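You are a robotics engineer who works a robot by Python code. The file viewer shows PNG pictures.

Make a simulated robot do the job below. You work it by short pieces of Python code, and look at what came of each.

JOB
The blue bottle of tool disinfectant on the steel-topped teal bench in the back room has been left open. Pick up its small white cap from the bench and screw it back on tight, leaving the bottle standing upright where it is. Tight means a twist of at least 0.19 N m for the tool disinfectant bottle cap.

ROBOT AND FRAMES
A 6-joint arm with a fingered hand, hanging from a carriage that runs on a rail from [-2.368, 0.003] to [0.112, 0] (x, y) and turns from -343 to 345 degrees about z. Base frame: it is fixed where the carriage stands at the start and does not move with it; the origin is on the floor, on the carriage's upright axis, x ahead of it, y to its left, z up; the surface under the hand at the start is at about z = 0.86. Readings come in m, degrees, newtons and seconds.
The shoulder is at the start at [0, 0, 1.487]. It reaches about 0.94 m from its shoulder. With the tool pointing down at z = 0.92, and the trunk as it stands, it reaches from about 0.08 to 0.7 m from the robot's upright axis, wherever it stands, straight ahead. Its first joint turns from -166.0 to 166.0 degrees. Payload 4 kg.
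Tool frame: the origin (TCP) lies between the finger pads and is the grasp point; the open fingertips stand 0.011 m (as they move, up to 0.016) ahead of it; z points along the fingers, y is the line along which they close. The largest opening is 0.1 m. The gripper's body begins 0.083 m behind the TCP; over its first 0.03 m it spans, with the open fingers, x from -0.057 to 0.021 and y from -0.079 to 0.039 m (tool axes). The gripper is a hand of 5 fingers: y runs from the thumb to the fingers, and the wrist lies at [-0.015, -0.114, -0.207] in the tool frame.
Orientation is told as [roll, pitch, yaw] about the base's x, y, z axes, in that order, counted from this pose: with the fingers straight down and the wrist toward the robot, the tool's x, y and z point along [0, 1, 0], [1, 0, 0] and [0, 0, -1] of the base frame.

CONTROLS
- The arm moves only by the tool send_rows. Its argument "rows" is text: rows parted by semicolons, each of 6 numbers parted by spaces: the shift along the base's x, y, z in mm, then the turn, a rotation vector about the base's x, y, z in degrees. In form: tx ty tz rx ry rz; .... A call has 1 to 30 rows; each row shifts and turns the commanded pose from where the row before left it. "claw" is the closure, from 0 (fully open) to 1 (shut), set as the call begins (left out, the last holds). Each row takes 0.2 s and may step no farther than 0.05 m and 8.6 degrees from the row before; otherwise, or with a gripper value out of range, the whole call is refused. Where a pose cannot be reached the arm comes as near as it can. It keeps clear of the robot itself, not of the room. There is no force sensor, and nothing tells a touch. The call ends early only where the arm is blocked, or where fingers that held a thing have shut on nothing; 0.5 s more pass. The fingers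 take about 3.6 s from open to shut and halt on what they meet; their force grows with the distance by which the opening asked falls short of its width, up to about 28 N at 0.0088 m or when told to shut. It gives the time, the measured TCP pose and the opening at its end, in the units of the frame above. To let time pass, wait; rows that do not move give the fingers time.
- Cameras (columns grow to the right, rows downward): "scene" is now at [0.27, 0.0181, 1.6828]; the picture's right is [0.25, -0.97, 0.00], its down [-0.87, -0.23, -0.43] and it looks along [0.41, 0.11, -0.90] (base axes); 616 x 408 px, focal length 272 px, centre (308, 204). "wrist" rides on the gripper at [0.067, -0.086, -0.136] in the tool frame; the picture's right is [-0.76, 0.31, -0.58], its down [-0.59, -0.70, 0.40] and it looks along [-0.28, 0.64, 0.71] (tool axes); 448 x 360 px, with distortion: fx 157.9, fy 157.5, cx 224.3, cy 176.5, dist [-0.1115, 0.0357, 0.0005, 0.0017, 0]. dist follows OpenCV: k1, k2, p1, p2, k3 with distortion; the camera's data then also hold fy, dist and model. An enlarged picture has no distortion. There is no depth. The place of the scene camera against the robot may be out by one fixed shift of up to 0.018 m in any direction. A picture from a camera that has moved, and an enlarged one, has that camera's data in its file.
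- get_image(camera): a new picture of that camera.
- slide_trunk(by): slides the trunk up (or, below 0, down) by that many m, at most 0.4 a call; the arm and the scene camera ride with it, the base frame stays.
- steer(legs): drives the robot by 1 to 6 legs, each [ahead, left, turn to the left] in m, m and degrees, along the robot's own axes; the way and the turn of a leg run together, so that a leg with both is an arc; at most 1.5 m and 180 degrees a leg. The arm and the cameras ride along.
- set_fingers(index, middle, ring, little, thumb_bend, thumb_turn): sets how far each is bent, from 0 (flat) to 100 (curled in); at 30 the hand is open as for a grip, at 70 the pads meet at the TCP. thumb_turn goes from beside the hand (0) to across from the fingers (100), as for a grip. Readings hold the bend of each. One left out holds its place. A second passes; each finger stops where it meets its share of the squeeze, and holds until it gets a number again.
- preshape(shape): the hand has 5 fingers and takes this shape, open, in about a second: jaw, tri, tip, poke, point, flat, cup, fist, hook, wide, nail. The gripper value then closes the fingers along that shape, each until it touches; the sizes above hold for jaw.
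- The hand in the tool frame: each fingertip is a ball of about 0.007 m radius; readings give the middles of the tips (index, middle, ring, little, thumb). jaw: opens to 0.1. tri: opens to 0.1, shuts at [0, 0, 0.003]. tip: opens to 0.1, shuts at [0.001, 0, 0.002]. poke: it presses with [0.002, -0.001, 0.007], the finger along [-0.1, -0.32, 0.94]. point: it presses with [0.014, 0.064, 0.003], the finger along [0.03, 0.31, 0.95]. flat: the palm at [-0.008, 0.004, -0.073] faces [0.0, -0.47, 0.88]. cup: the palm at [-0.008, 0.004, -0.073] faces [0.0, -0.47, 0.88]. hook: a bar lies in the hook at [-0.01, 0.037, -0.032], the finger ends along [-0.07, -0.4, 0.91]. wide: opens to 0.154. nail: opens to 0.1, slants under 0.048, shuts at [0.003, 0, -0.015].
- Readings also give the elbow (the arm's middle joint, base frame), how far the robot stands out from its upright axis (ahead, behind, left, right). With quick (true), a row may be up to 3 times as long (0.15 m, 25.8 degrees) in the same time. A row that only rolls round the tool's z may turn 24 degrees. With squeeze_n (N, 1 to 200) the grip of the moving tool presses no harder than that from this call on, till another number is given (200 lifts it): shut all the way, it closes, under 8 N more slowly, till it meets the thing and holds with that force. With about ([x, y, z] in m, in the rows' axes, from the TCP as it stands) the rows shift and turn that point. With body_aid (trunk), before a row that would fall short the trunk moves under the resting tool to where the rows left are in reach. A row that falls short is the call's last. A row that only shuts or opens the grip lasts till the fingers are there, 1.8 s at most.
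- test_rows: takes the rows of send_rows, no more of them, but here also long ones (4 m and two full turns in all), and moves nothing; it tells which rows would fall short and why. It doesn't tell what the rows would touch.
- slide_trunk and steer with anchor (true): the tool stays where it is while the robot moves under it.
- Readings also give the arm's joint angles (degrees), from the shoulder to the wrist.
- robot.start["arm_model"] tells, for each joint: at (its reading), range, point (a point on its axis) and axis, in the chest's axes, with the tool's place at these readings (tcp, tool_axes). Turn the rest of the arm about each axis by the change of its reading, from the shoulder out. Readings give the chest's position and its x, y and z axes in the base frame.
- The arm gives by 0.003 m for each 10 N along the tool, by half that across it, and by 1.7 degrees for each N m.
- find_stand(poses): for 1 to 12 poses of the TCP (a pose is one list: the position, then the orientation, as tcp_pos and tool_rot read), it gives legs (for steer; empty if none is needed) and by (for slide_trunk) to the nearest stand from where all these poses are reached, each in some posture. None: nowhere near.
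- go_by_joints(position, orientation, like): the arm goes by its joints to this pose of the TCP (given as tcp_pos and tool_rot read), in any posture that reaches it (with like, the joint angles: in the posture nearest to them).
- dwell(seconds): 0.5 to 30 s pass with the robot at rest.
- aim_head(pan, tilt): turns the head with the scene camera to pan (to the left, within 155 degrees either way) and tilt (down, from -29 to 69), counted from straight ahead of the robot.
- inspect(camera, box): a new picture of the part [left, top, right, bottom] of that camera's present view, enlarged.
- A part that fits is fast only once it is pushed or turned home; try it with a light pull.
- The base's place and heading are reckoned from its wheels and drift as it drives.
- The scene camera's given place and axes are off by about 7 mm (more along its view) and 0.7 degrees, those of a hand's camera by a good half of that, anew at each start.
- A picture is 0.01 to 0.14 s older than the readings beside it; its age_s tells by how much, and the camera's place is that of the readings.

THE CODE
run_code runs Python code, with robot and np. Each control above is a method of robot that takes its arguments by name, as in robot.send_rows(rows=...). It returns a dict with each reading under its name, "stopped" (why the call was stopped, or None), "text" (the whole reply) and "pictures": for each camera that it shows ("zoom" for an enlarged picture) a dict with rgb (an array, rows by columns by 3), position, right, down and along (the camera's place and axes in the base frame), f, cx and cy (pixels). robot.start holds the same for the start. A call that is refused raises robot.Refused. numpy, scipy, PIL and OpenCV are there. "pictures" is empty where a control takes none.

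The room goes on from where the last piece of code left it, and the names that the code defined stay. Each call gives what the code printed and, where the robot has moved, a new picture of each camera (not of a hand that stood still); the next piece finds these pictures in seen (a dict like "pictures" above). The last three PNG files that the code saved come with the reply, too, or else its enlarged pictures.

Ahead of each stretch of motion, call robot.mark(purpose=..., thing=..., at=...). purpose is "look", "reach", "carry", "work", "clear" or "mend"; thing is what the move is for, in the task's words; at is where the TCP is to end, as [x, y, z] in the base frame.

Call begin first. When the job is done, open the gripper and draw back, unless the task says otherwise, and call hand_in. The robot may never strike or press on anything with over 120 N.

Request:
begin()

```text
The code runs in /workdir/runs/start0.
t: 0.0
tcp_pos: [0.4514, 0.1472, 1.2011]
tool_rot: [0.0, 0.0, 0.0]
opening: 0.0998
shape: jaw
bend: [30.0, 30.0, 30.0, 30.0, 30.0, 98.0]
fingertips: [[0.006, 0.0555, -0.0003], [-0.0109, 0.0566, 0.004], [-0.0284, 0.057, 0.0008], [-0.0437, 0.0529, -0.0212], [0.0, -0.0574, 0.0025]]
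joint angles: [-16.5, 20.4, 0.0, 128.8, -23.6, -115.2, 34.9]
elbow: [0.1573, 0.0469, 1.1498]
trunk travel left (down, up): [-0.44, 0.16]
robot x, y, heading: [-0.0019, 0.0037, -0.0]
stands out: [0.523, 0.094, 0.232, 0.094]
chest position: [0.0003, 0.0001, 1.486]
chest axes: [[1.0, 0.0, 0.0], [0.0, 1.0, 0.0], [0.0, 0.0, 1.0]]
head pan, tilt: [14.5, 64.6]
at 0 s; pictures: scene, wrist
```

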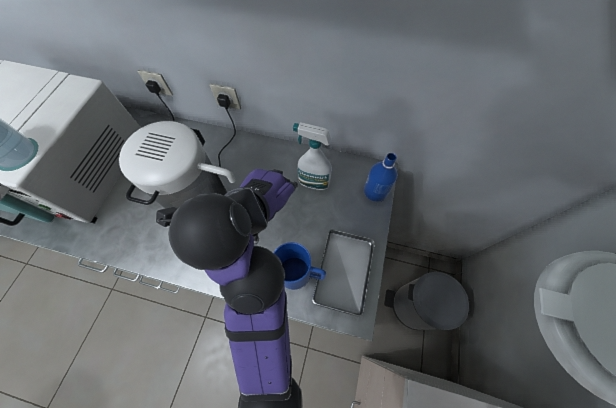

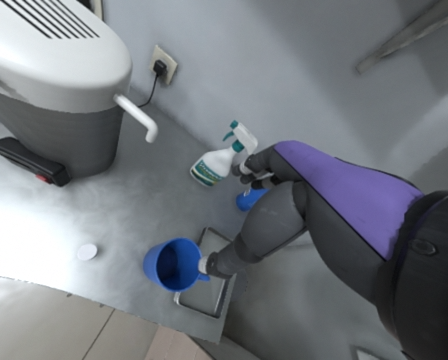

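```python
print(robot.start.keys())
for k,v in robot.start.items():
    if k not in ('pictures','text'): print(k, v)
for c,p in robot.start['pictures'].items():
    print(c, {k:(v if k!='rgb' else v.shape) for k,v in p.items()})
z1=robot.inspect(camera='scene', box=[340,135,430,215])
z2=robot.inspect(camera='wrist', box=[58,222,118,282])
for z in (z1,z2):
    print(z['text'])
    for c,p in z['pictures'].items():
        print(c, {k:(v if k!='rgb' else v.shape) for k,v in p.items()})
```

```text
dict_keys(['stopped', 'text', 't', 'tcp_pos', 'tool_rot', 'opening', 'shape', 'bend', 'fingertips', 'joint angles', 'elbow', 'trunk travel left (down, up)', 'robot x, y, heading', 'stands out', 'chest position', 'chest axes', 'head pan, tilt', 'pictures', 'arm_model'])
stopped None
t 0.0
tcp_pos [0.4514, 0.1472, 1.2011]
tool_rot [0.0, 0.0, 0.0]
opening 0.0998
shape jaw
bend [30.0, 30.0, 30.0, 30.0, 30.0, 98.0]
fingertips [[0.006, 0.0555, -0.0003], [-0.0109, 0.0566, 0.004], [-0.0284, 0.057, 0.0008], [-0.0437, 0.0529, -0.0212], [0.0, -0.0574, 0.0025]]
joint angles [-16.5, 20.4, 0.0, 128.8, -23.6, -115.2, 34.9]
elbow [0.1573, 0.0469, 1.1498]
trunk travel left (down, up) [-0.44, 0.16]
robot x, y, heading [-0.0019, 0.0037, -0.0]
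stands out [0.523, 0.094, 0.232, 0.094]
chest position [0.0003, 0.0001, 1.486]
chest axes [[1.0, 0.0, 0.0], [0.0, 1.0, 0.0], [0.0, 0.0, 1.0]]
head pan, tilt [14.5, 64.6]
arm_model {'at': [-16.5, 20.36, 0.0, 128.81, -23.62, -115.17, 34.9], 'range': [[-164.0, 164.0], [-66.0, 124.0], [0.0, 0.0], [2.0, 147.0], [-84.0, 84.0], [-115.0, 115.0], [-172.0, 172.0]], 'point': [[0.0, 0.0, 0.1028], [0.0, 0.0, 0.0], [0.0371, 0.011, -0.1044], [0.1575, 0.0467, -0.3349], [0.3111, 0.0921, -0.1397], [0.3373, 0.1326, -0.0782], [0.3795, 0.1326, -0.1341]], 'axis': [[0.0, 0.0, -1.0], [0.284, -0.9588, 0.0], [0.0, 0.0, 0.0], [0.284, -0.9588, 0.0], [0.8234, 0.2439, -0.5124], [0.4571, -0.8201, 0.3441], [0.6022, 0.0007, -0.7984]], 'slides': [False, False, False, False, False, False, False], 'tcp': [0.4517, 0.1477, -0.2851], 'tool_axes': [[-0.0004, 1.0, 0.0005], [1.0, 0.0004, 0.0005], [0.0005, 0.0005, -1.0]]}
scene {'position': array([0.27  , 0.0181, 1.6828]), 'right': array([ 0.2506, -0.9681,  0.    ]), 'down': array([-0.8748, -0.2265, -0.4283]), 'along': array([ 0.4146,  0.1073, -0.9036]), 'f': 272.3, 'cx': 308.0, 'cy': 204.0, 'age_s': 0.042, 'rgb': (408, 616, 3)}
wrist {'position': array([0.366 , 0.2146, 1.337 ]), 'right': array([ 0.3065, -0.7561,  0.5781]), 'down': array([-0.7027, -0.5895, -0.3984]), 'along': array([ 0.642 , -0.2841, -0.7121]), 'f': 157.9, 'cx': 224.3, 'cy': 176.5, 'fy': 157.5, 'dist': array([-0.1115,  0.0357,  0.0005,  0.0017,  0.    ]), 'model': 'radial', 'age_s': 0.036, 'rgb': (360, 448, 3)}
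5.10 times; it has an f, cx and cy of its own
zoom {'position': array([0.27  , 0.0181, 1.6828]), 'right': array([ 0.2506, -0.9681,  0.    ]), 'down': array([-0.8748, -0.2265, -0.4283]), 'along': array([ 0.4146,  0.1073, -0.9036]), 'f': 1389.0, 'cx': -84.7, 'cy': 351.9, 'age_s': 0.042, 'rgb': (408, 616, 3)}
5.29 times; it has an f, cx and cy of its own
zoom {'position': array([0.366 , 0.2146, 1.337 ]), 'right': array([ 0.3065, -0.7561,  0.5781]), 'down': array([-0.7027, -0.5895, -0.3984]), 'along': array([ 0.642 , -0.2841, -0.7121]), 'f': 835.5, 'cx': 1007.3, 'cy': -255.5, 'age_s': 0.036, 'rgb': (358, 448, 3)}
at 0 s; pictures: 002_zoom.png, 003_zoom.png
```

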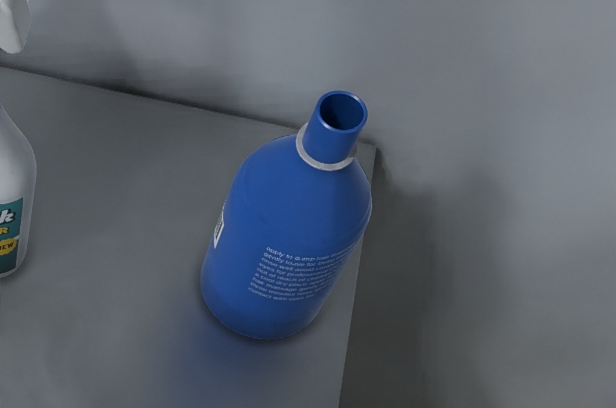

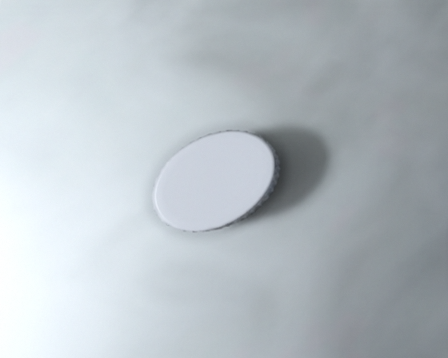

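```python
import cv2
from PIL import Image
def ray(p,u,v):
    if 'dist' in p and p.get('dist') is not None:
        K=np.array([[p['f'],0,p['cx']],[0,p.get('fy',p['f']),p['cy']],[0,0,1.]])
        n=cv2.undistortPointsIter(np.array([[[u,v]]],float),K,np.array(p['dist']),None,None,(3,100,1e-9))[0,0]
        x,y=n
    else:
        x=(u-p['cx'])/p['f']; y=(v-p['cy'])/p['f']
    d=p['along']+x*p['right']+y*p['down']
    return np.array(p['position']),d/np.linalg.norm(d)
def onz(p,u,v,z):
    o,d=ray(p,u,v); return o+d*(z-o[2])/d[2]
def proj(p,P):
    P=np.atleast_2d(P)-p['position']
    x=P@p['right']/(P@p['along']); y=P@p['down']/(P@p['along'])
    if 'dist' in p and p.get('dist') is not None:
        k1,k2,p1,p2,k3=p['dist']; r2=x*x+y*y
        f=1+k1*r2+k2*r2**2+k3*r2**3
        x,y=x*f+2*p1*x*y+p2*(r2+2*x*x), y*f+p1*(r2+2*y*y)+2*p2*x*y
    return np.c_[p['f']*x+p['cx'],p.get('fy',p['f'])*y+p['cy']]
def tri(rays):
    A=np.zeros((3,3));b=np.zeros(3)
    for o,d in rays:
        M=np.eye(3)-np.outer(d,d);A+=M;b+=M@o
    P=np.linalg.solve(A,b)
    return P,[np.linalg.norm(np.cross(P-o,d)) for o,d in rays]
S0=robot.start['pictures']['scene'];W0=robot.start['pictures']['wrist']
Z1=z1['pictures']['zoom'];Z2=z2['pictures']['zoom']
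for z in (0.86,0.875,0.89):
    print('cap',z,onz(Z2,215,181,z), np.linalg.norm(onz(Z2,155,205,z)-onz(Z2,274,157,z)))
print('bottle base near',onz(Z1,255,338,0.86),onz(Z1,203,290,0.86),onz(Z1,310,320,0.86))
for z in (1.0,1.03,1.06,1.09): print('neck',z,onz(Z1,341,111,z), np.linalg.norm(onz(Z1,316,108,z)-onz(Z1,367,114,z)))
print('corners',onz(S0,372,340,0.86),onz(S0,398,163,0.86),onz(S0,0,236,0.86))
z3=robot.inspect(camera='wrist', box=[180,110,300,230])
z4=robot.inspect(camera='scene', box=[200,110,440,350])
z5=robot.inspect(camera='wrist', box=[40,180,260,355])
```

```text
cap 0.86 [0.36087675 0.25518003 0.86      ] 0.03421879514234656
cap 0.875 [0.36103785 0.25390393 0.875     ] 0.03314273240202123
cap 0.89 [0.36119896 0.25262783 0.89      ] 0.032066669661695864
bottle base near [ 0.71340864 -0.09827431  0.86      ] [ 0.74022266 -0.05922645  0.86      ] [ 0.73573372 -0.13158489  0.86      ]
neck 1.0 [ 0.79950127 -0.10549781  1.        ] 0.02997534544331484
neck 1.03 [ 0.77623671 -0.10006732  1.03      ] 0.0286583267507263
neck 1.06 [ 0.75297216 -0.09463684  1.06      ] 0.027341308058137753
neck 1.09 [ 0.7297076  -0.08920636  1.09      ] 0.02602428936554925
corners [ 0.29693422 -0.15371946  0.86      ] [ 0.88691597 -0.15699919  0.86      ] [0.29444486 1.03218664 0.86      ]
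at 0 s; pictures: 004_zoom.png, 005_zoom.png, 006_zoom.png
```

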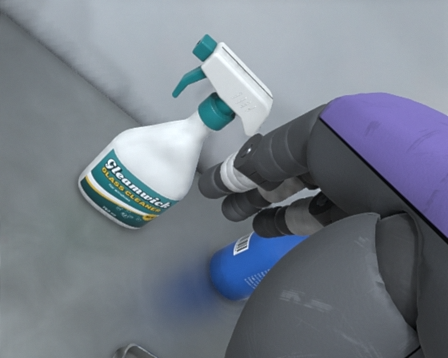

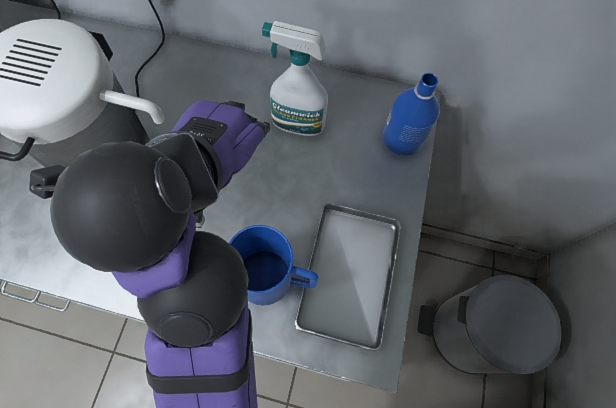

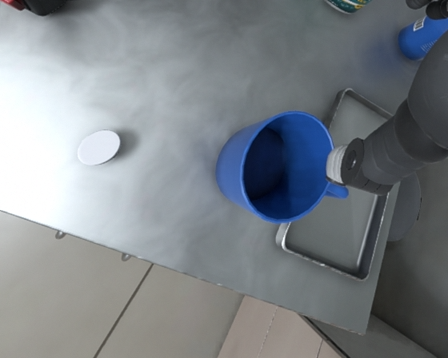

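```python
from scipy.spatial.transform import Rotation as Rot
from scipy.optimize import least_squares
AM=robot.start['arm_model']
q0=np.array(AM['at']);PT=np.array(AM['point']);AX=np.array(AM['axis']);RG=np.array(AM['range'])
R0=np.array([[0,1,0],[1,0,0],[0,0,-1.]]).T
TA=np.array(AM['tool_axes']).T
ACT=[0,1,3,4,5,6]
def fk(q,allp=False):
    R=np.eye(3);t=np.zeros(3);pts=[]
    for i in range(7):
        pts.append(R@PT[i]+t)
        if i==2: continue
        Ri=Rot.from_rotvec(AX[i]/np.linalg.norm(AX[i])*np.radians(q[i]-q0[i])).as_matrix()
        t=R@(PT[i]-Ri@PT[i])+t;R=R@Ri
    p=R@np.array(AM['tcp'])+t
    return (p,R@TA,np.array(pts)) if allp else (p,R@TA)
def RT(rpy): return Rot.from_euler('xyz',rpy,degrees=True).as_matrix()@R0
def rpy_of(R): return Rot.from_matrix(R@R0.T).as_euler('xyz',degrees=True)
def ik(P,R,chest,head=0,seed=None):
    Rh=Rot.from_euler('z',head,degrees=True).as_matrix()
    Pc=Rh.T@(np.array(P)-chest);Rc=Rh.T@R
    s=np.array(q0 if seed is None else seed,float)
    def f(x):
        q=np.zeros(7);q[ACT]=x;p,r=fk(q)
        return np.r_[(p-Pc)*1000,Rot.from_matrix(r@Rc.T).as_rotvec()*200]
    r=least_squares(f,np.clip(s[ACT],RG[ACT,0]+.01,RG[ACT,1]-.01),bounds=(RG[ACT,0],RG[ACT,1]),max_nfev=60)
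    q=np.zeros(7);q[ACT]=r.x
    return q,np.linalg.norm(r.fun)
np.set_printoptions(precision=4,suppress=True,linewidth=160)
Z3=z3['pictures']['zoom'];Z4=z4['pictures']['zoom'];Z5=z5['pictures']['zoom']
print('spout tip',tri([ray(Z4,159,121),ray(W0,150,140)]))
print('spout root',tri([ray(Z4,104,95),ray(W0,116,98)]))
print('bench corner',tri([ray(Z4,396,392),ray(Z5,364,334)]))
print('mug rim',tri([ray(Z4,260,258),ray(Z5,289,167)]))
print('spray nozzle',tri([ray(Z4,267,29),ray(Z3,204,47)]))
print('plug',tri([ray(S0,224,100),ray(W0,160,67)]))
print(fk(q0,True))
print(ik([0.361,0.254,0.872],RT([0,0,0]),np.array([0,0,1.486])))
for yaw in (-30,30,60): print(ik([0.361,0.254,0.872],RT([0,0,yaw]),np.array([0,0,1.486])))
import time
t0=time.time()
for cx in (0,0.11):
  for cz in (1.486,1.35,1.25):
    out=[]
    for sg in (1,-1):
        q=None;last=None
        for yaw in range(0,181,10):
            q,e=ik([0.752,-0.095,1.065],RT([0,0,sg*yaw]),np.array([cx,0,cz]),0,q)
            if e>0.5: break
            last=(sg*yaw,q.round(0))
        out.append(last)
    print(cx,cz,out)
print(time.time()-t0)
```

```text
spout tip (array([0.5471, 0.2789, 1.0985]), [np.float64(0.005852190167764436), np.float64(0.0058521901677644666)])
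spout root (array([0.5714, 0.373 , 1.0996]), [np.float64(0.005573828712990297), np.float64(0.005573828712990156)])
bench corner (array([ 0.2942, -0.1511,  0.8688]), [np.float64(0.0009835067436425515), np.float64(0.0009835067436425302)])
mug rim (array([0.4093, 0.0973, 1.0159]), [np.float64(0.0042727761859529), np.float64(0.004272776185952814)])
spray nozzle (array([0.7303, 0.1661, 1.1219]), [np.float64(0.0066005585275989796), np.float64(0.006600558527599022)])
plug (array([0.8841, 0.4634, 1.0037]), [np.float64(0.005540570918872975), np.float64(0.0055405709188730565)])
(array([ 0.4517,  0.1477, -0.2851]), array([[-0.0004,  1.    ,  0.0005],
       [ 1.    ,  0.0004,  0.0005],
       [ 0.0005,  0.0005, -1.    ]]), array([[ 0.    ,  0.    ,  0.1028],
       [ 0.    ,  0.    ,  0.    ],
       [ 0.0371,  0.011 , -0.1044],
       [ 0.1575,  0.0467, -0.3349],
       [ 0.3111,  0.0921, -0.1397],
       [ 0.3373,  0.1326, -0.0782],
       [ 0.3795,  0.1326, -0.1341]]))
(array([ -29.7608,   14.1186,    0.    ,   90.452 ,  -84.    , -104.9368,  114.6615]), np.float64(93.0926145245377))
(array([ -34.4632,   17.3269,    0.    ,   79.8658,  -84.    , -115.    ,  149.8078]), np.float64(66.03580657638004))
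(array([-35.6862,  -6.024 ,   0.    ,  96.6237,   5.7726, -53.6089,  -0.104 ]), np.float64(1.631690206633741e-13))
(array([-15.998 ,   0.2934,   0.    ,  89.9594, -44.2375, -53.192 ,   0.2982]), np.float64(2.843732550577557e-13))
0 1.486 [(10, array([ 14.,  58.,   0.,  30., -23., -51.,  -1.])), (-40, array([ -1.,  64.,   0.,  18.,  35., -46.,   8.]))]
0 1.35 [(20, array([ 18.,  69.,   0.,  31., -49., -61.,  13.])), (-50, array([ -4.,  77.,   0.,  15.,  56., -54.,  -2.]))]
0 1.25 [None, None]
0.11 1.486 [(50, array([ 25.,  58.,   0.,  29., -72., -52.,  -4.])), (-80, array([ -9.,  62.,   0.,  20.,  79., -52.,  12.]))]
0.11 1.35 [(10, array([  6.,  51.,   0.,  76.,  84., -99., -96.])), (-50, array([  10.,   51.,    0.,   74.,  -77., -114.,  110.]))]
0.11 1.25 [(20, array([   9.,   56.,    0.,   82.,   50., -112.,  -72.])), (-40, array([   9.,   54.,    0.,   87.,  -47., -115.,   69.]))]
0.5608212947845459
at 0 s; pictures: none, as the robot has not moved
```

```python
seedB=np.array([0,40,0,60,0,-55,0.])
for cx in (0.10,0.11):
  for cz in (1.42,1.45,1.486,1.52,1.55,1.58):
    out=[]
    for sg in (1,-1):
        q=seedB;last=None
        for yaw in range(0,181,2):
            q,e=ik([0.752,-0.095,1.065],RT([0,0,-14+sg*yaw]),np.array([cx,0,cz]),0,q)
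            if e>0.5: break
            if yaw==0: qm=q.round(0)
            last=(-14+sg*yaw,q.round(0))
        out.append(last)
    print(cx,cz,out,qm)
for cx in (0,0.11):
  for yaw in (0,15,30,40,50,60):
    for z in (0.96,0.878):
        q,e=ik([0.361,0.254,z],RT([0,0,yaw]),np.array([cx,0,1.486]),0,[-35,-6,0,96,5,-53,0]);print(cx,yaw,z,q.round(0),round(e,2))
print(robot.find_stand(poses=[[0.361,0.254,0.878,0,0,30],[0.752,-0.095,1.065,0,0,45],[0.752,-0.095,1.065,0,0,-75]])['text'])
```

```text
0.1 1.42 [(58, array([ 25.,  74.,   0.,   7., -71., -51., -15.])), (-42, array([ -5.,  48.,   0.,  66.,  84., -64., -43.]))] [  3.  38.   0.  82.  47. -81. -38.]
0.1 1.45 [(56, array([ 25.,  69.,   0.,  11., -69., -51., -15.])), (-58, array([ -7.,  51.,   0.,  52.,  84., -57., -23.]))] [  5.  34.   0.  82.  28. -78. -20.]
0.1 1.486 [(54, array([ 25.,  67.,   0.,  10., -63., -49., -20.])), (-80, array([ -8.,  66.,   0.,  11.,  72., -51.,  21.]))] [  6.  32.   0.  79.  17. -74. -10.]
0.1 1.52 [(50, array([ 24.,  61.,   0.,  15., -59., -48., -19.])), (-78, array([ -8.,  65.,   0.,   7.,  64., -48.,  28.]))] [  7.  30.   0.  76.  12. -69.  -5.]
0.1 1.55 [(48, array([ 24.,  63.,   0.,   5., -50., -42., -28.])), (-74, array([ -7.,  60.,   0.,  12.,  61., -47.,  27.]))] [  7.  30.   0.  72.   9. -64.  -3.]
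0.1 1.58 [(42, array([ 23.,  55.,   0.,  17., -48., -43., -22.])), (-70, array([ -7.,  58.,   0.,  11.,  54., -44.,  29.]))] [  8.  29.   0.  67.   8. -59.  -1.]
0.11 1.42 [(32, array([ 25.,  52.,   0.,  57., -84., -60.,  33.])), (-36, array([ -4.,  45.,   0.,  72.,  84., -67., -50.]))] [  2.  38.   0.  83.  55. -81. -45.]
0.11 1.45 [(60, array([ 25.,  72.,   0.,   5., -69., -50., -21.])), (-50, array([ -6.,  47.,   0.,  62.,  84., -60., -33.]))] [  4.  33.   0.  84.  32. -79. -24.]
0.11 1.486 [(58, array([ 25.,  70.,   0.,   2., -62., -48., -27.])), (-84, array([ -9.,  68.,   0.,   7.,  73., -51.,  25.]))] [  6.  30.   0.  82.  18. -75. -11.]
0.11 1.52 [(54, array([ 25.,  63.,   0.,  11., -61., -47., -23.])), (-82, array([ -8.,  67.,   0.,   2.,  64., -48.,  33.]))] [  7.  29.   0.  78.  12. -70.  -6.]
0.11 1.55 [(50, array([ 24.,  59.,   0.,  14., -57., -46., -23.])), (-78, array([ -8.,  62.,   0.,   8.,  62., -47.,  31.]))] [  7.  28.   0.  74.   9. -65.  -3.]
0.11 1.58 [(46, array([ 24.,  57.,   0.,  13., -51., -43., -26.])), (-74, array([ -7.,  59.,   0.,   8.,  56., -44.,  33.]))] [  8.  27.   0.  70.   8. -60.  -2.]
0 0 0.96 [-57.   6.   0. 102.  83. -59. -31.] 0.0
0 0 0.878 [-55.   1.   0.  90.  57. -54.  -2.] 0.0
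0 15 0.96 [-51.  -0.   0. 108.  58. -65. -25.] 0.0
0 15 0.878 [-47.  -4.   0.  96.  33. -54.  -2.] 0.0
0 30 0.96 [-37.  -5.   0. 111.  12. -69.  -5.] 0.0
0 30 0.878 [-36.  -6.   0.  98.   6. -55.  -0.] 0.0
0 40 0.96 [-25.  -4.   0. 111. -25. -68.  11.] 0.0
0 40 0.878 [-28.  -5.   0.  97. -13. -55.   1.] 0.0
0 50 0.96 [-17.   0.   0. 107. -53. -66.  23.] 0.0
0 50 0.878 [-21.  -3.   0.  95. -30. -54.   1.] 0.0
0 60 0.96 [-13.   5.   0. 103. -72. -62.  29.] 0.0
0 60 0.878 [-16.   0.   0.  91. -46. -54.   2.] 0.0
0.11 0 0.96 [-74.  -9.   0. 115.  84. -56. -17.] 28.46
0.11 0 0.878 [-76.  -6.   0.  98.  79. -53.  -3.] 0.0
0.11 15 0.96 [-73.  -8.   0. 118.  84. -59. -32.] 4.12
0.11 15 0.878 [-70. -13.   0. 104.  57. -54.  -2.] 0.0
0.11 30 0.96 [-64. -15.   0. 122.  54. -65. -23.] 0.0
0.11 30 0.878 [-58. -18.   0. 108.  28. -53.  -0.] 0.0
0.11 40 0.96 [-49. -19.   0. 123.  13. -67.  -6.] 0.0
0.11 40 0.878 [-46. -19.   0. 109.   6. -53.   0.] 0.0
0.11 50 0.96 [-30. -17.   0. 122. -31. -67.  13.] 0.0
0.11 50 0.878 [-35. -18.   0. 108. -15. -53.   0.] 0.0
0.11 60 0.96 [-19. -11.   0. 119. -64. -64.  28.] 0.0
0.11 60 0.878 [-25. -16.   0. 106. -35. -54.   1.] 0.0
legs: [[0.1092, -0.0001, 0.0]]
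by: 0.0
at 0 s; pictures: scene, wrist
```

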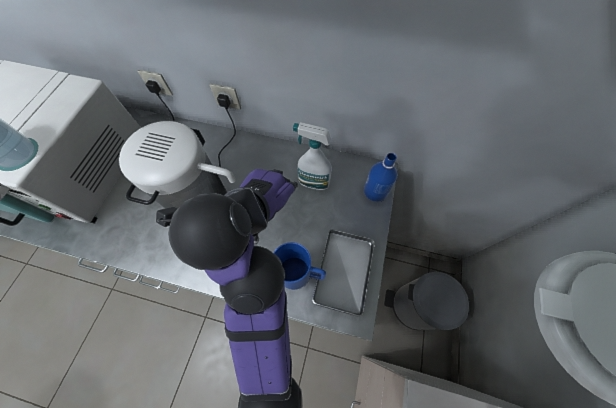

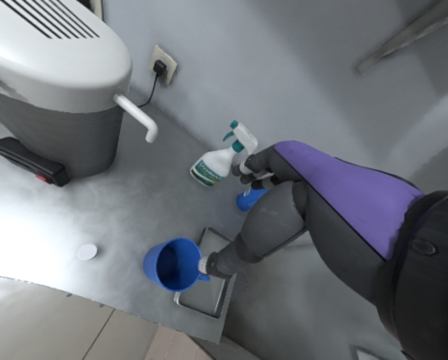

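```python
print('distiller base',[onz(W0,u,v,0.865).round(3) for u,v in ((75,178),(100,172),(113,160))])
print('handle',[onz(W0,62,180,z).round(3) for z in (0.88,0.95)])
qg,e=ik([0.361,0.254,0.95],RT([0,0,33]),np.array([0,0,1.486]),0,[-35,-6,0,96,5,-53,0]);print(qg,e)
for s in np.linspace(0,1,11):
    p,R=fk(q0+(qg-q0)*s);print((p+[0,0,1.486]).round(3),rpy_of(R).round(0))
```

```text
distiller base [array([0.481, 0.391, 0.865]), array([0.527, 0.362, 0.865]), array([0.577, 0.363, 0.865])]
handle [array([0.459, 0.399, 0.88 ]), array([0.445, 0.371, 0.95 ])]
[-33.4018  -5.8022   0.     109.9783   0.6298 -67.1878  -0.2572] 1.8507204733562914e-13
[0.452 0.148 1.201] [ 0. -0.  0.]
[0.448 0.168 1.177] [1. 1. 5.]
[0.443 0.187 1.153] [2. 1. 9.]
[0.437 0.204 1.129] [ 2.  2. 13.]
[0.429 0.219 1.104] [ 3.  2. 17.]
[0.42  0.232 1.079] [ 3.  2. 20.]
[0.41  0.242 1.053] [ 3.  1. 23.]
[0.399 0.249 1.027] [ 3.  1. 26.]
[0.387 0.254 1.002] [ 2.  1. 28.]
[0.374 0.256 0.976] [ 1.  0. 31.]
[0.361 0.254 0.95 ] [-0.  0. 33.]
at 0 s; pictures: none, as the robot has not moved
```

```python
def show(r):
    print({k:r[k] for k in ('stopped','t','tcp_pos','tool_rot','opening','bend','fingertips','joint angles','chest position','robot x, y, heading') if k in r})
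robot.mark(purpose='reach',thing='small white cap',at=[0.361,0.254,0.882])
r=robot.preshape(shape='tri');show(r)
r=robot.go_by_joints(position=[0.361,0.254,0.95],orientation=[0,0,33],like=[float(v) for v in qg]);show(r)
W1=robot.get_image(camera='wrist')['pictures']['wrist'];S1=robot.get_image(camera='scene')['pictures']['scene']
def zoom_at(cam,p,P,h=34):
    u,v=proj(p,P)[0]
    w=h*(448/360 if cam=='wrist' else 616/408)
    return robot.inspect(camera=cam,box=[int(round(u-w)),int(round(v-h)),int(round(u+w)),int(round(v+h))])['pictures']['zoom']
ZW1=zoom_at('wrist',W1,[0.361,0.254,0.875],30)
ZS1=zoom_at('scene',S1,[0.361,0.254,0.875],34)
```

```text
{'stopped': None, 't': 0.9, 'tcp_pos': [0.4513, 0.1472, 1.2011], 'tool_rot': [0.0, 0.0, 0.0], 'opening': 0.0998, 'bend': [31.0, 30.0, 91.0, 92.0, 29.0, 98.0], 'fingertips': [[0.0088, 0.0548, -0.0003], [-0.0088, 0.057, 0.0047], [-0.0233, -0.0147, -0.0351], [-0.0342, -0.0145, -0.0427], [0.0, -0.0574, 0.0025]], 'joint angles': [-16.5, 20.4, 0.0, 128.8, -23.6, -115.2, 34.9], 'chest position': [0.0003, 0.0001, 1.486], 'robot x, y, heading': [-0.0019, 0.0037, -0.0]}
{'stopped': None, 't': 2.8, 'tcp_pos': [0.3611, 0.2534, 0.949], 'tool_rot': [0.1, 0.0, 33.0], 'opening': 0.0998, 'bend': [31.0, 30.0, 94.0, 96.0, 29.0, 98.0], 'fingertips': [[0.0088, 0.0548, -0.0003], [-0.0088, 0.057, 0.0047], [-0.0238, -0.0166, -0.0407], [-0.0322, -0.0161, -0.0493], [0.0, -0.0574, 0.0025]], 'joint angles': [-33.3, -5.8, 0.0, 109.8, 0.2, -67.0, 0.1], 'chest position': [0.0003, 0.0, 1.486], 'robot x, y, heading': [-0.0019, 0.0037, -0.0]}
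at 3 s; pictures: scene, wrist, 013_zoom.png, 014_zoom.png
```

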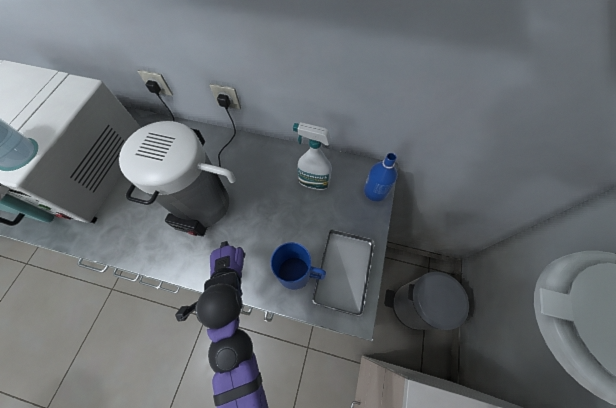

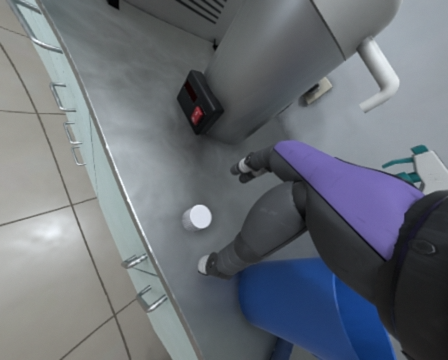

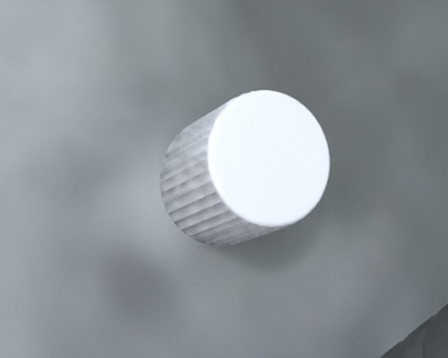

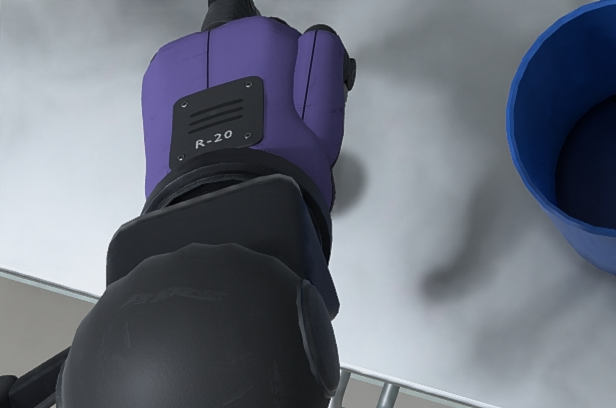

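```python
def circ(c,r,n=90):
    a=np.linspace(0,2*np.pi,n);return np.c_[c[0]+r*np.cos(a),c[1]+r*np.sin(a),np.full(n,c[2])]
def overlay(p,curves,name,s=2,pts=None):
    im=cv2.resize(np.ascontiguousarray(p['rgb']),None,fx=s,fy=s,interpolation=cv2.INTER_CUBIC)
    for i,c in enumerate(curves):
        for u,v in proj(p,c):
            cv2.circle(im,(int(round((u+.5)*s-.5)),int(round((v+.5)*s-.5))),1,[(255,0,0),(0,255,0),(255,255,0),(255,0,255),(0,255,255)][i%5],-1)
    if pts is not None:
        for u,v in pts: cv2.circle(im,(int(round((u+.5)*s-.5)),int(round((v+.5)*s-.5))),2,(255,128,0),-1)
    if name: Image.fromarray(im).save(name)
    return im
g=ZW1['rgb'].astype(float).mean(2)
m=(g>240).astype(np.uint8);m=cv2.morphologyEx(m,cv2.MORPH_OPEN,np.ones((5,5)))
c1=max(cv2.findContours(m,cv2.RETR_EXTERNAL,cv2.CHAIN_APPROX_NONE)[0],key=len)[::8,0].astype(float)
c0=np.array([(154,200),(158,181),(170,162),(190,144),(212,133),(232,131),(255,135),(270,148),(275,165),(270,184),(256,204),(236,220),(212,229),(190,231),(170,226),(158,215)],float)
cb=np.array([(161,182),(163,200),(171,217),(184,232),(200,242),(218,246)],float)
def res(x):
    out=[]
    for p,cs,z in ((ZW1,c1,x[2]),(Z2,c0,x[2]),(ZW1,cb,x[4])):
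        out+= [np.linalg.norm(onz(p,u,v,z)[:2]-x[:2])-x[3]-(0.0005 if cs is cb else 0) for u,v in cs]
    return np.array(out)*1000
s=least_squares(res,[0.361,0.254,0.89,0.016,0.86]);print(s.x,np.abs(s.fun).max(),s.fun.std())
x=s.x
a=overlay(ZW1,[circ(x[:3],x[3]),circ([x[0],x[1],x[4]],x[3])],None);b=overlay(Z2,[circ(x[:3],x[3]),circ([x[0],x[1],x[4]],x[3])],None)
Image.fromarray(np.hstack([a,b])).save('fit.png')
print('spout tip',tri([ray(W1,362,108),ray(W0,150,140)]))
print('red switch',tri([ray(W1,197,116),ray(W0,41,178)]))
```

```text
[0.3621 0.2538 0.8949 0.0156 0.8678] 2.1128499491312076 0.7276233030666203
spout tip (array([0.55  , 0.2786, 1.0873]), [np.float64(0.0014154283147581484), np.float64(0.0014154283147581037)])
red switch (array([0.4392, 0.4143, 0.9026]), [np.float64(0.0026598333035774855), np.float64(0.0026598333035775835)])
at 3 s; pictures: fit.png
```

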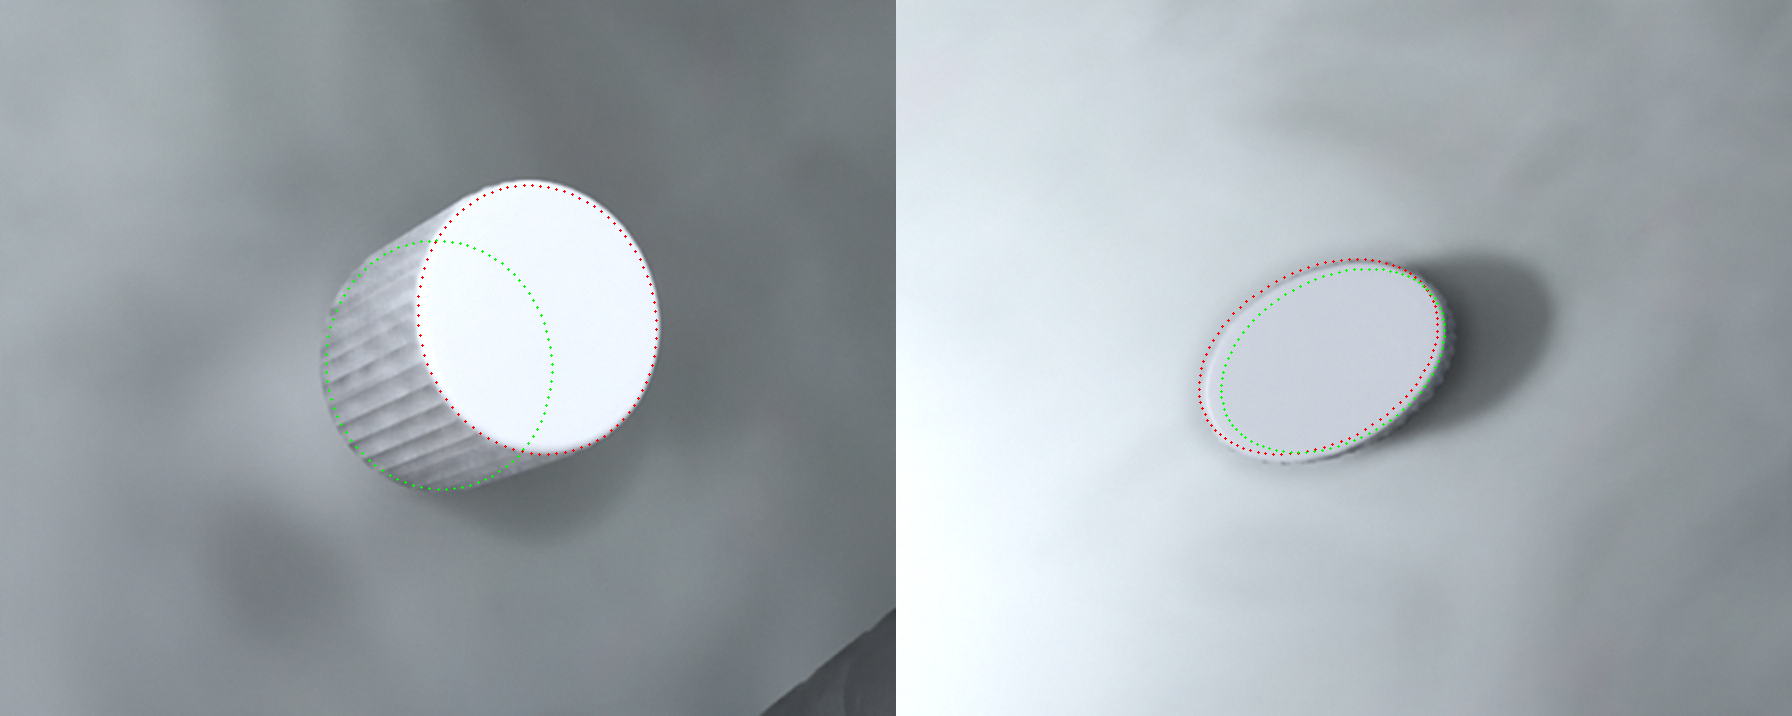

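```python
def T2B(r,P): return np.array(r['tcp_pos'])+np.atleast_2d(P)@RT(r['tool_rot']).T
def B2T(r,P): return (np.atleast_2d(P)-np.array(r['tcp_pos']))@RT(r['tool_rot'])
def ball(p,c,rad=0.007,n=60):
    d=c-p['position'];d/=np.linalg.norm(d);a=np.cross(d,[0,0,1]);a/=np.linalg.norm(a);b=np.cross(d,a)
    t=np.linspace(0,2*np.pi,n);return c+rad*(np.outer(np.cos(t),a)+np.outer(np.sin(t),b))
r1=r
tips=T2B(r,r['fingertips'])
ZT1=zoom_at('wrist',W1,tips[4],30);ZF1=zoom_at('wrist',W1,tips[0],30)
a=overlay(ZT1,[ball(ZT1,tips[4])],None);b=overlay(ZF1,[ball(ZF1,tips[0]),ball(ZF1,tips[1])],None)
Image.fromarray(np.hstack([a,b])).save('tips.png')
```

```text
at 3 s; pictures: tips.png
```

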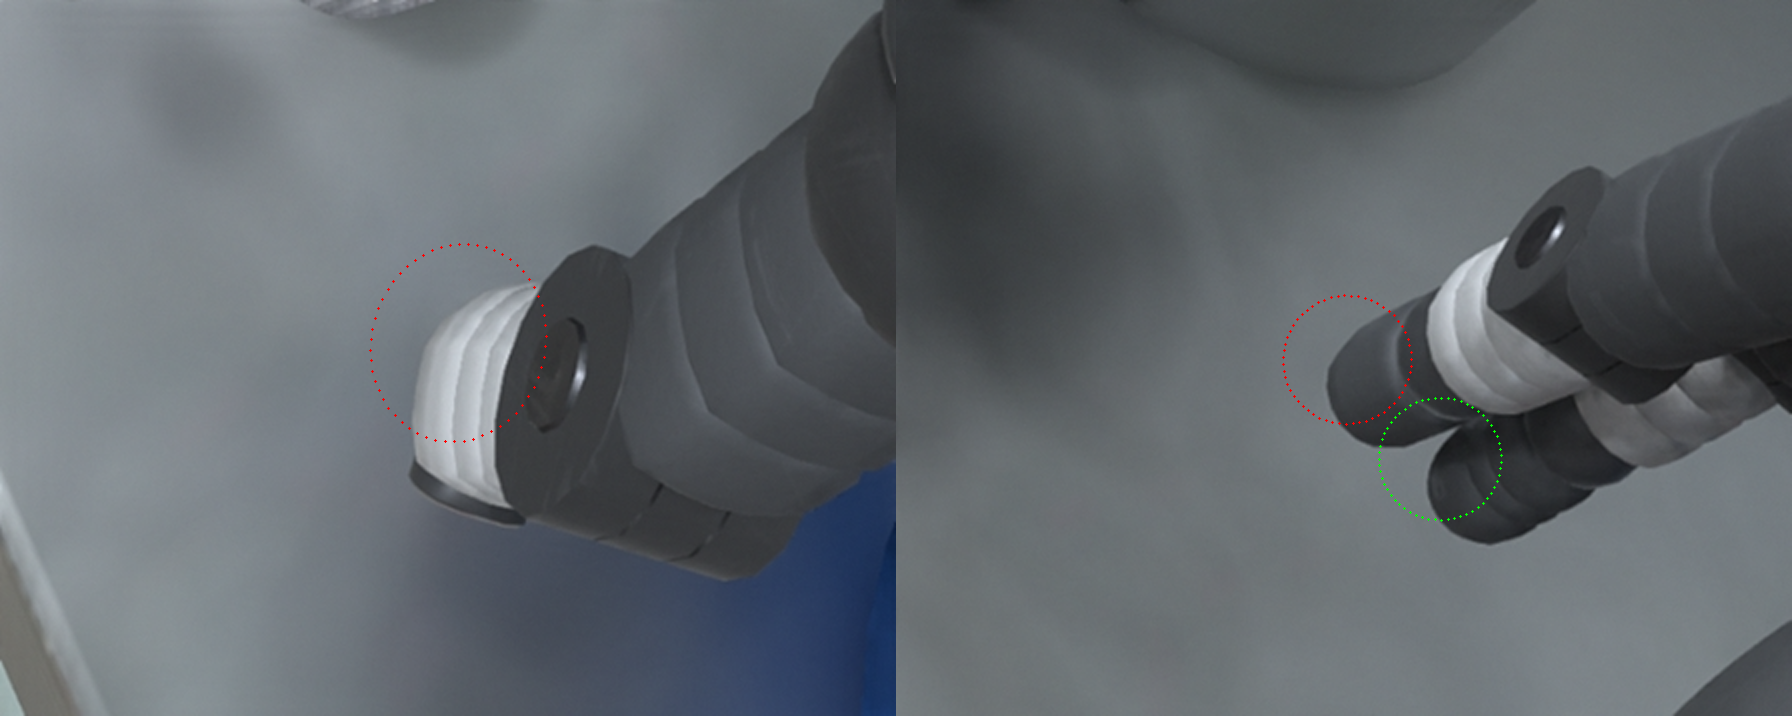

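```python
ZA1=robot.inspect(camera='wrist',box=[370,125,448,200])['pictures']['zoom']
ZB1=robot.inspect(camera='wrist',box=[80,170,220,330])['pictures']['zoom']
def up(p,s=2): return cv2.resize(np.ascontiguousarray(p['rgb']),None,fx=s,fy=s,interpolation=cv2.INTER_CUBIC)
Image.fromarray(np.hstack([up(Z3),up(ZA1)])).save('a.png')
Image.fromarray(np.hstack([up(Z5),up(ZB1)])).save('b.png')
for rr,p in ((robot.start,W0),(r1,W1)):
    print(B2T(rr,p['position']),p['right']@RT(rr['tool_rot']),p['down']@RT(rr['tool_rot']),p['along']@RT(rr['tool_rot']))
```

```text
[[ 0.0674 -0.0854 -0.1359]] [-0.7561  0.3065 -0.5781] [-0.5895 -0.7027  0.3984] [-0.2841  0.642   0.7121]
[[ 0.0669 -0.0861 -0.1354]] [-0.7572  0.3086 -0.5757] [-0.5891 -0.7033  0.3979] [-0.2822  0.6404  0.7143]
at 3 s; pictures: a.png, b.png
```

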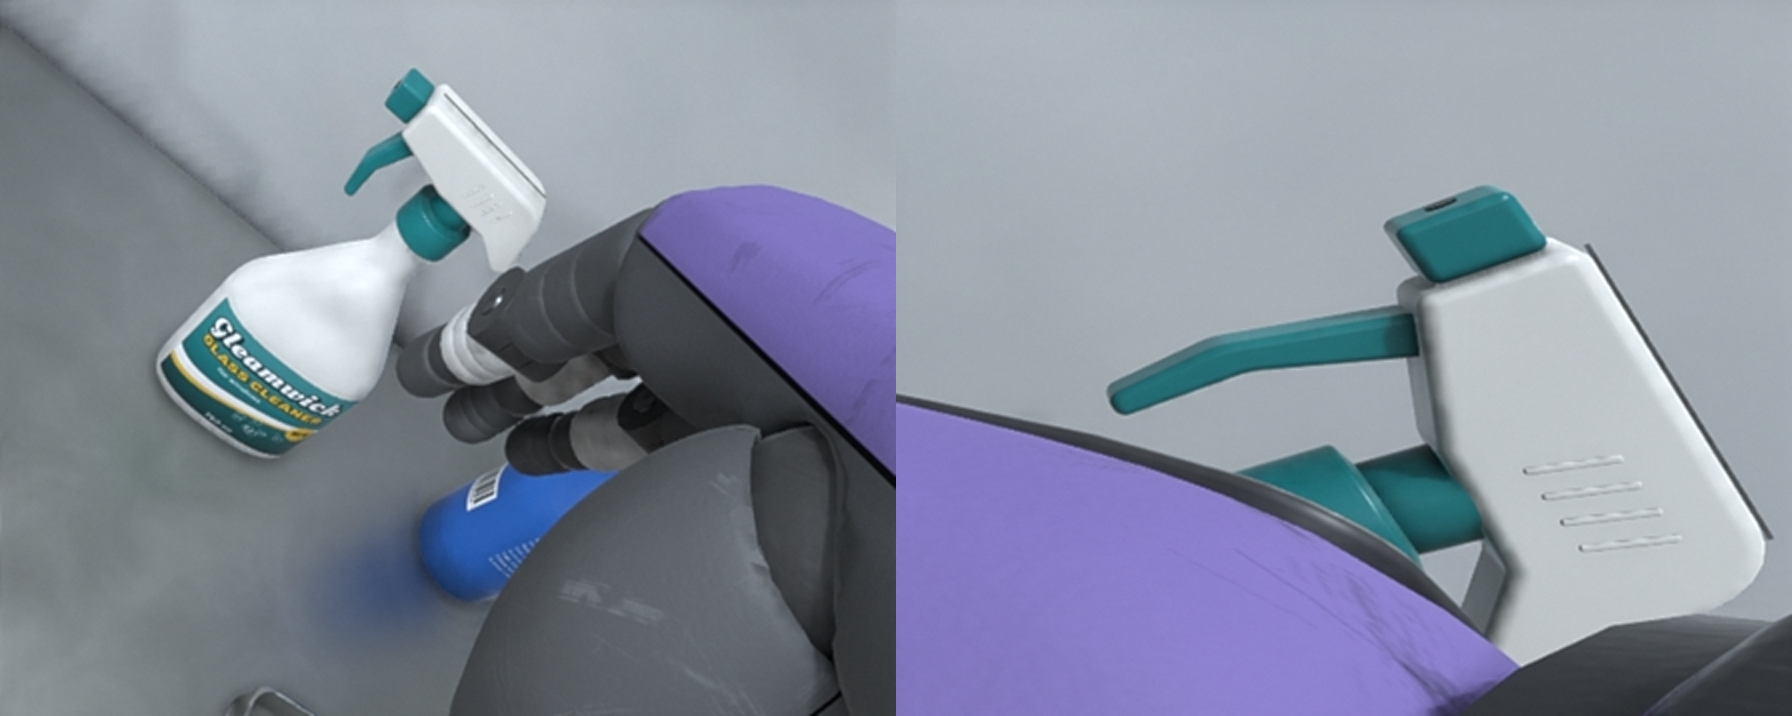

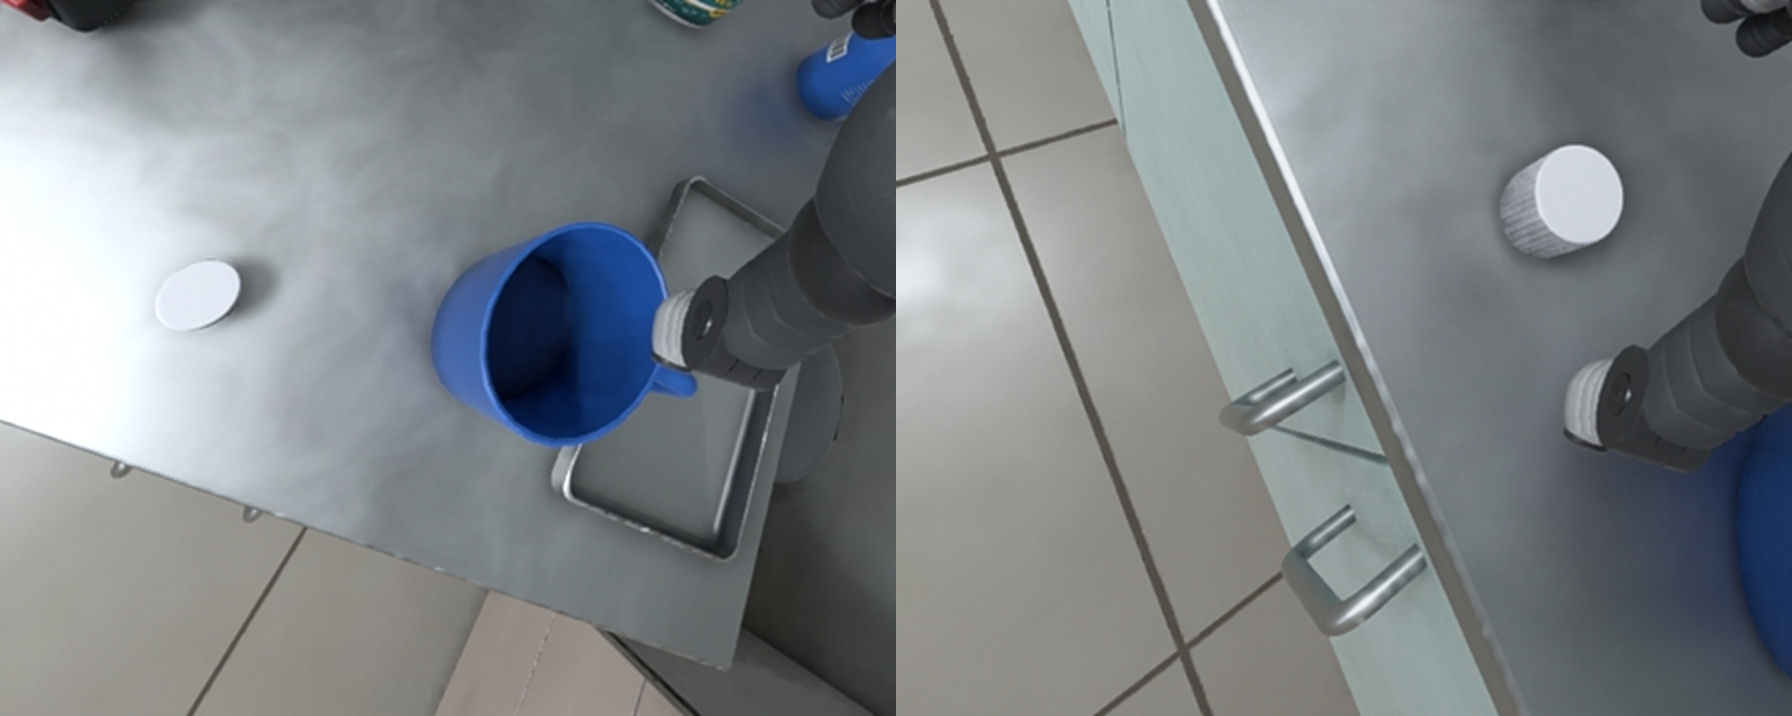

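```python
RC=np.array([[-0.7566,0.3075,-0.577],[-0.5893,-0.703,0.3981],[-0.2832,0.6412,0.7132]]).T
U,_,Vt=np.linalg.svd(RC);RC=U@Vt;PC=np.array([0.0671,-0.0858,-0.1357])
def camR(p): return np.c_[p['right'],p['down'],p['along']]
def toolpose(p):
    R=camR(p)@RC.T;return p['position']-R@PC,R
def corr(p,c):
    q=dict(p);Rc=camR(p)
    q['position']=p['position']+Rc@(np.array(c[:3])/1000)
    R=Rc@Rot.from_rotvec(np.radians(c[3:6])).as_matrix()
    q['right'],q['down'],q['along']=R.T
    return q
def rayerr(p,uv,P):
    o,d=ray(p,*uv);v=P-o;e=v-d*(v@d)
    return e*1000
h=lambda u,v,off=0:((u-off+.5)/2-.5,(v+.5)/2-.5)
ft0=np.array(robot.start['fingertips']);ft1=np.array(r1['fingertips'])
tipobs=[(Z3,h(426,368),ft0[0]),(Z3,h(472,415),ft0[1]),(Z3,h(535,445),ft0[2]),(ZF1,h(1392,383,896),ft1[0]),(ZF1,h(1489,483,896),ft1[1])]
feats=[[(Z3,h(397,84)),(ZA1,h(1440,205,896))],[(Z3,h(350,190)),(ZA1,h(1120,400,896))],[(Z3,h(446,93)),(ZA1,h(1588,246,896))],
       [(Z5,h(250,516)),(ZB1,h(1335,620,896))],[(Z5,h(118,471)),(ZB1,h(1250,422,896))]]
def res(x):
    c=x[:6];out=list(c[:3]/2.5)+list(c[3:]/0.25)
    for p,uv,t in tipobs:
        P,R=toolpose(p);out+=list(rayerr(corr(p,c),uv,P+R@t)/1.2)
    for f in feats:
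        P,_=tri([ray(corr(p,c),*uv) for p,uv in f])
        for p,uv in f: out+=list(rayerr(corr(p,c),uv,P)/0.7)
    y=x[6:]
    for p,cs,z in ((ZW1,c1,y[2]),(Z2,c0,y[2]),(ZW1,cb,y[4])):
        pc=corr(p,c)
        out+= [(np.linalg.norm(onz(pc,u,v,z)[:2]-y[:2])-y[3]-(0.0004 if cs is cb else 0))*1000/(0.25*np.sqrt(len(cs))) for u,v in cs]
    out.append((y[4]-0.86)/0.004)
    return np.array(out)
s=least_squares(res,np.r_[np.zeros(6),0.361,0.254,0.89,0.016,0.86],x_scale=np.r_[1,1,1,.1,.1,.1,[.001]*5])
print(s.x);print(np.sqrt(np.diag(np.linalg.inv(s.jac.T@s.jac))));print(s.fun[:51].round(1))
CW=s.x[:6];print('offset in tool',RC@CW[:3])
```

```text
[-4.6982 -1.7114  0.7417  0.0731 -0.162   0.0838  0.3618  0.2584  0.8884  0.016   0.8601]
[0.9047 0.9194 1.6987 0.2106 0.1898 0.1542 0.0016 0.0006 0.0021 0.0002 0.0022]
[-1.9 -0.7  0.3  0.3 -0.6  0.3  0.4 -0.   0.5  0.2  0.3 -0.  -0.8 -0.4 -0.6 -0.   0.1 -0.  -0.3  0.5 -0.3 -0.1 -0.5 -0.1  0.1  0.5  0.1  0.1  0.5  0.  -0.1
 -0.5 -0.  -0.1 -0.4 -0.   0.1  0.4  0.   0.3  0.3 -0.1 -0.3 -0.3  0.1 -0.1 -0.2  0.   0.1  0.2 -0. ]
offset in tool [4.3534 0.2339 2.5585]
at 3 s; pictures: none, as the robot has not moved
```

```python
def rows_txt(rows): return '; '.join(' '.join('%.3f'%v for v in r) for r in rows)
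def ease(n):
    s=np.linspace(0,1,n+1);s=0.5*s+0.5*(3*s**2-2*s**3);return np.diff(s)
CMD=np.array([0.361,0.254,0.95])
tgt=np.array([0.3618,0.2586,0.8828])
d=(tgt-CMD)*1000
wl=np.array([.3,.4,.3,0,0,0,0]);wz=ease(7)
r=robot.send_rows(rows=rows_txt([[d[0]*a,d[1]*a,d[2]*b,0,0,0] for a,b in zip(wl,wz)]),claw=0.45);show(r);CMD=tgt
r2=r
W2=robot.get_image(camera='wrist')['pictures']['wrist']
P,R=toolpose(W2);print(P,rpy_of(R))
ZW2=zoom_at('wrist',W2,[0.362,0.256,0.876],45)
pc=corr(ZW2,CW);tips=P+np.array(r['fingertips'])@R.T
overlay(pc,[circ([0.3618,0.2584,0.8884],0.016),circ([0.3618,0.2584,0.8601],0.0164),ball(pc,tips[0]),ball(pc,tips[1]),ball(pc,tips[4])],'a.png');
```

```text
{'stopped': None, 't': 4.6, 'tcp_pos': [0.3625, 0.2578, 0.8827], 'tool_rot': [0.1, 0.0, 33.0], 'opening': 0.0548, 'bend': [48.0, 48.0, 94.0, 96.0, 47.0, 100.0], 'fingertips': [[0.0082, 0.0343, 0.0036], [-0.0087, 0.0338, 0.0044], [-0.0238, -0.0166, -0.0407], [-0.0322, -0.0161, -0.0493], [0.0004, -0.0371, 0.0027]], 'joint angles': [-33.8, -5.6, 0.0, 98.1, 0.6, -55.5, 0.2], 'chest position': [0.0003, 0.0001, 1.486], 'robot x, y, heading': [-0.0019, 0.0037, -0.0]}
[0.3628 0.2577 0.8834] [ 0.1039 -0.0836 32.944 ]
at 5 s; pictures: scene, wrist, a.png
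```

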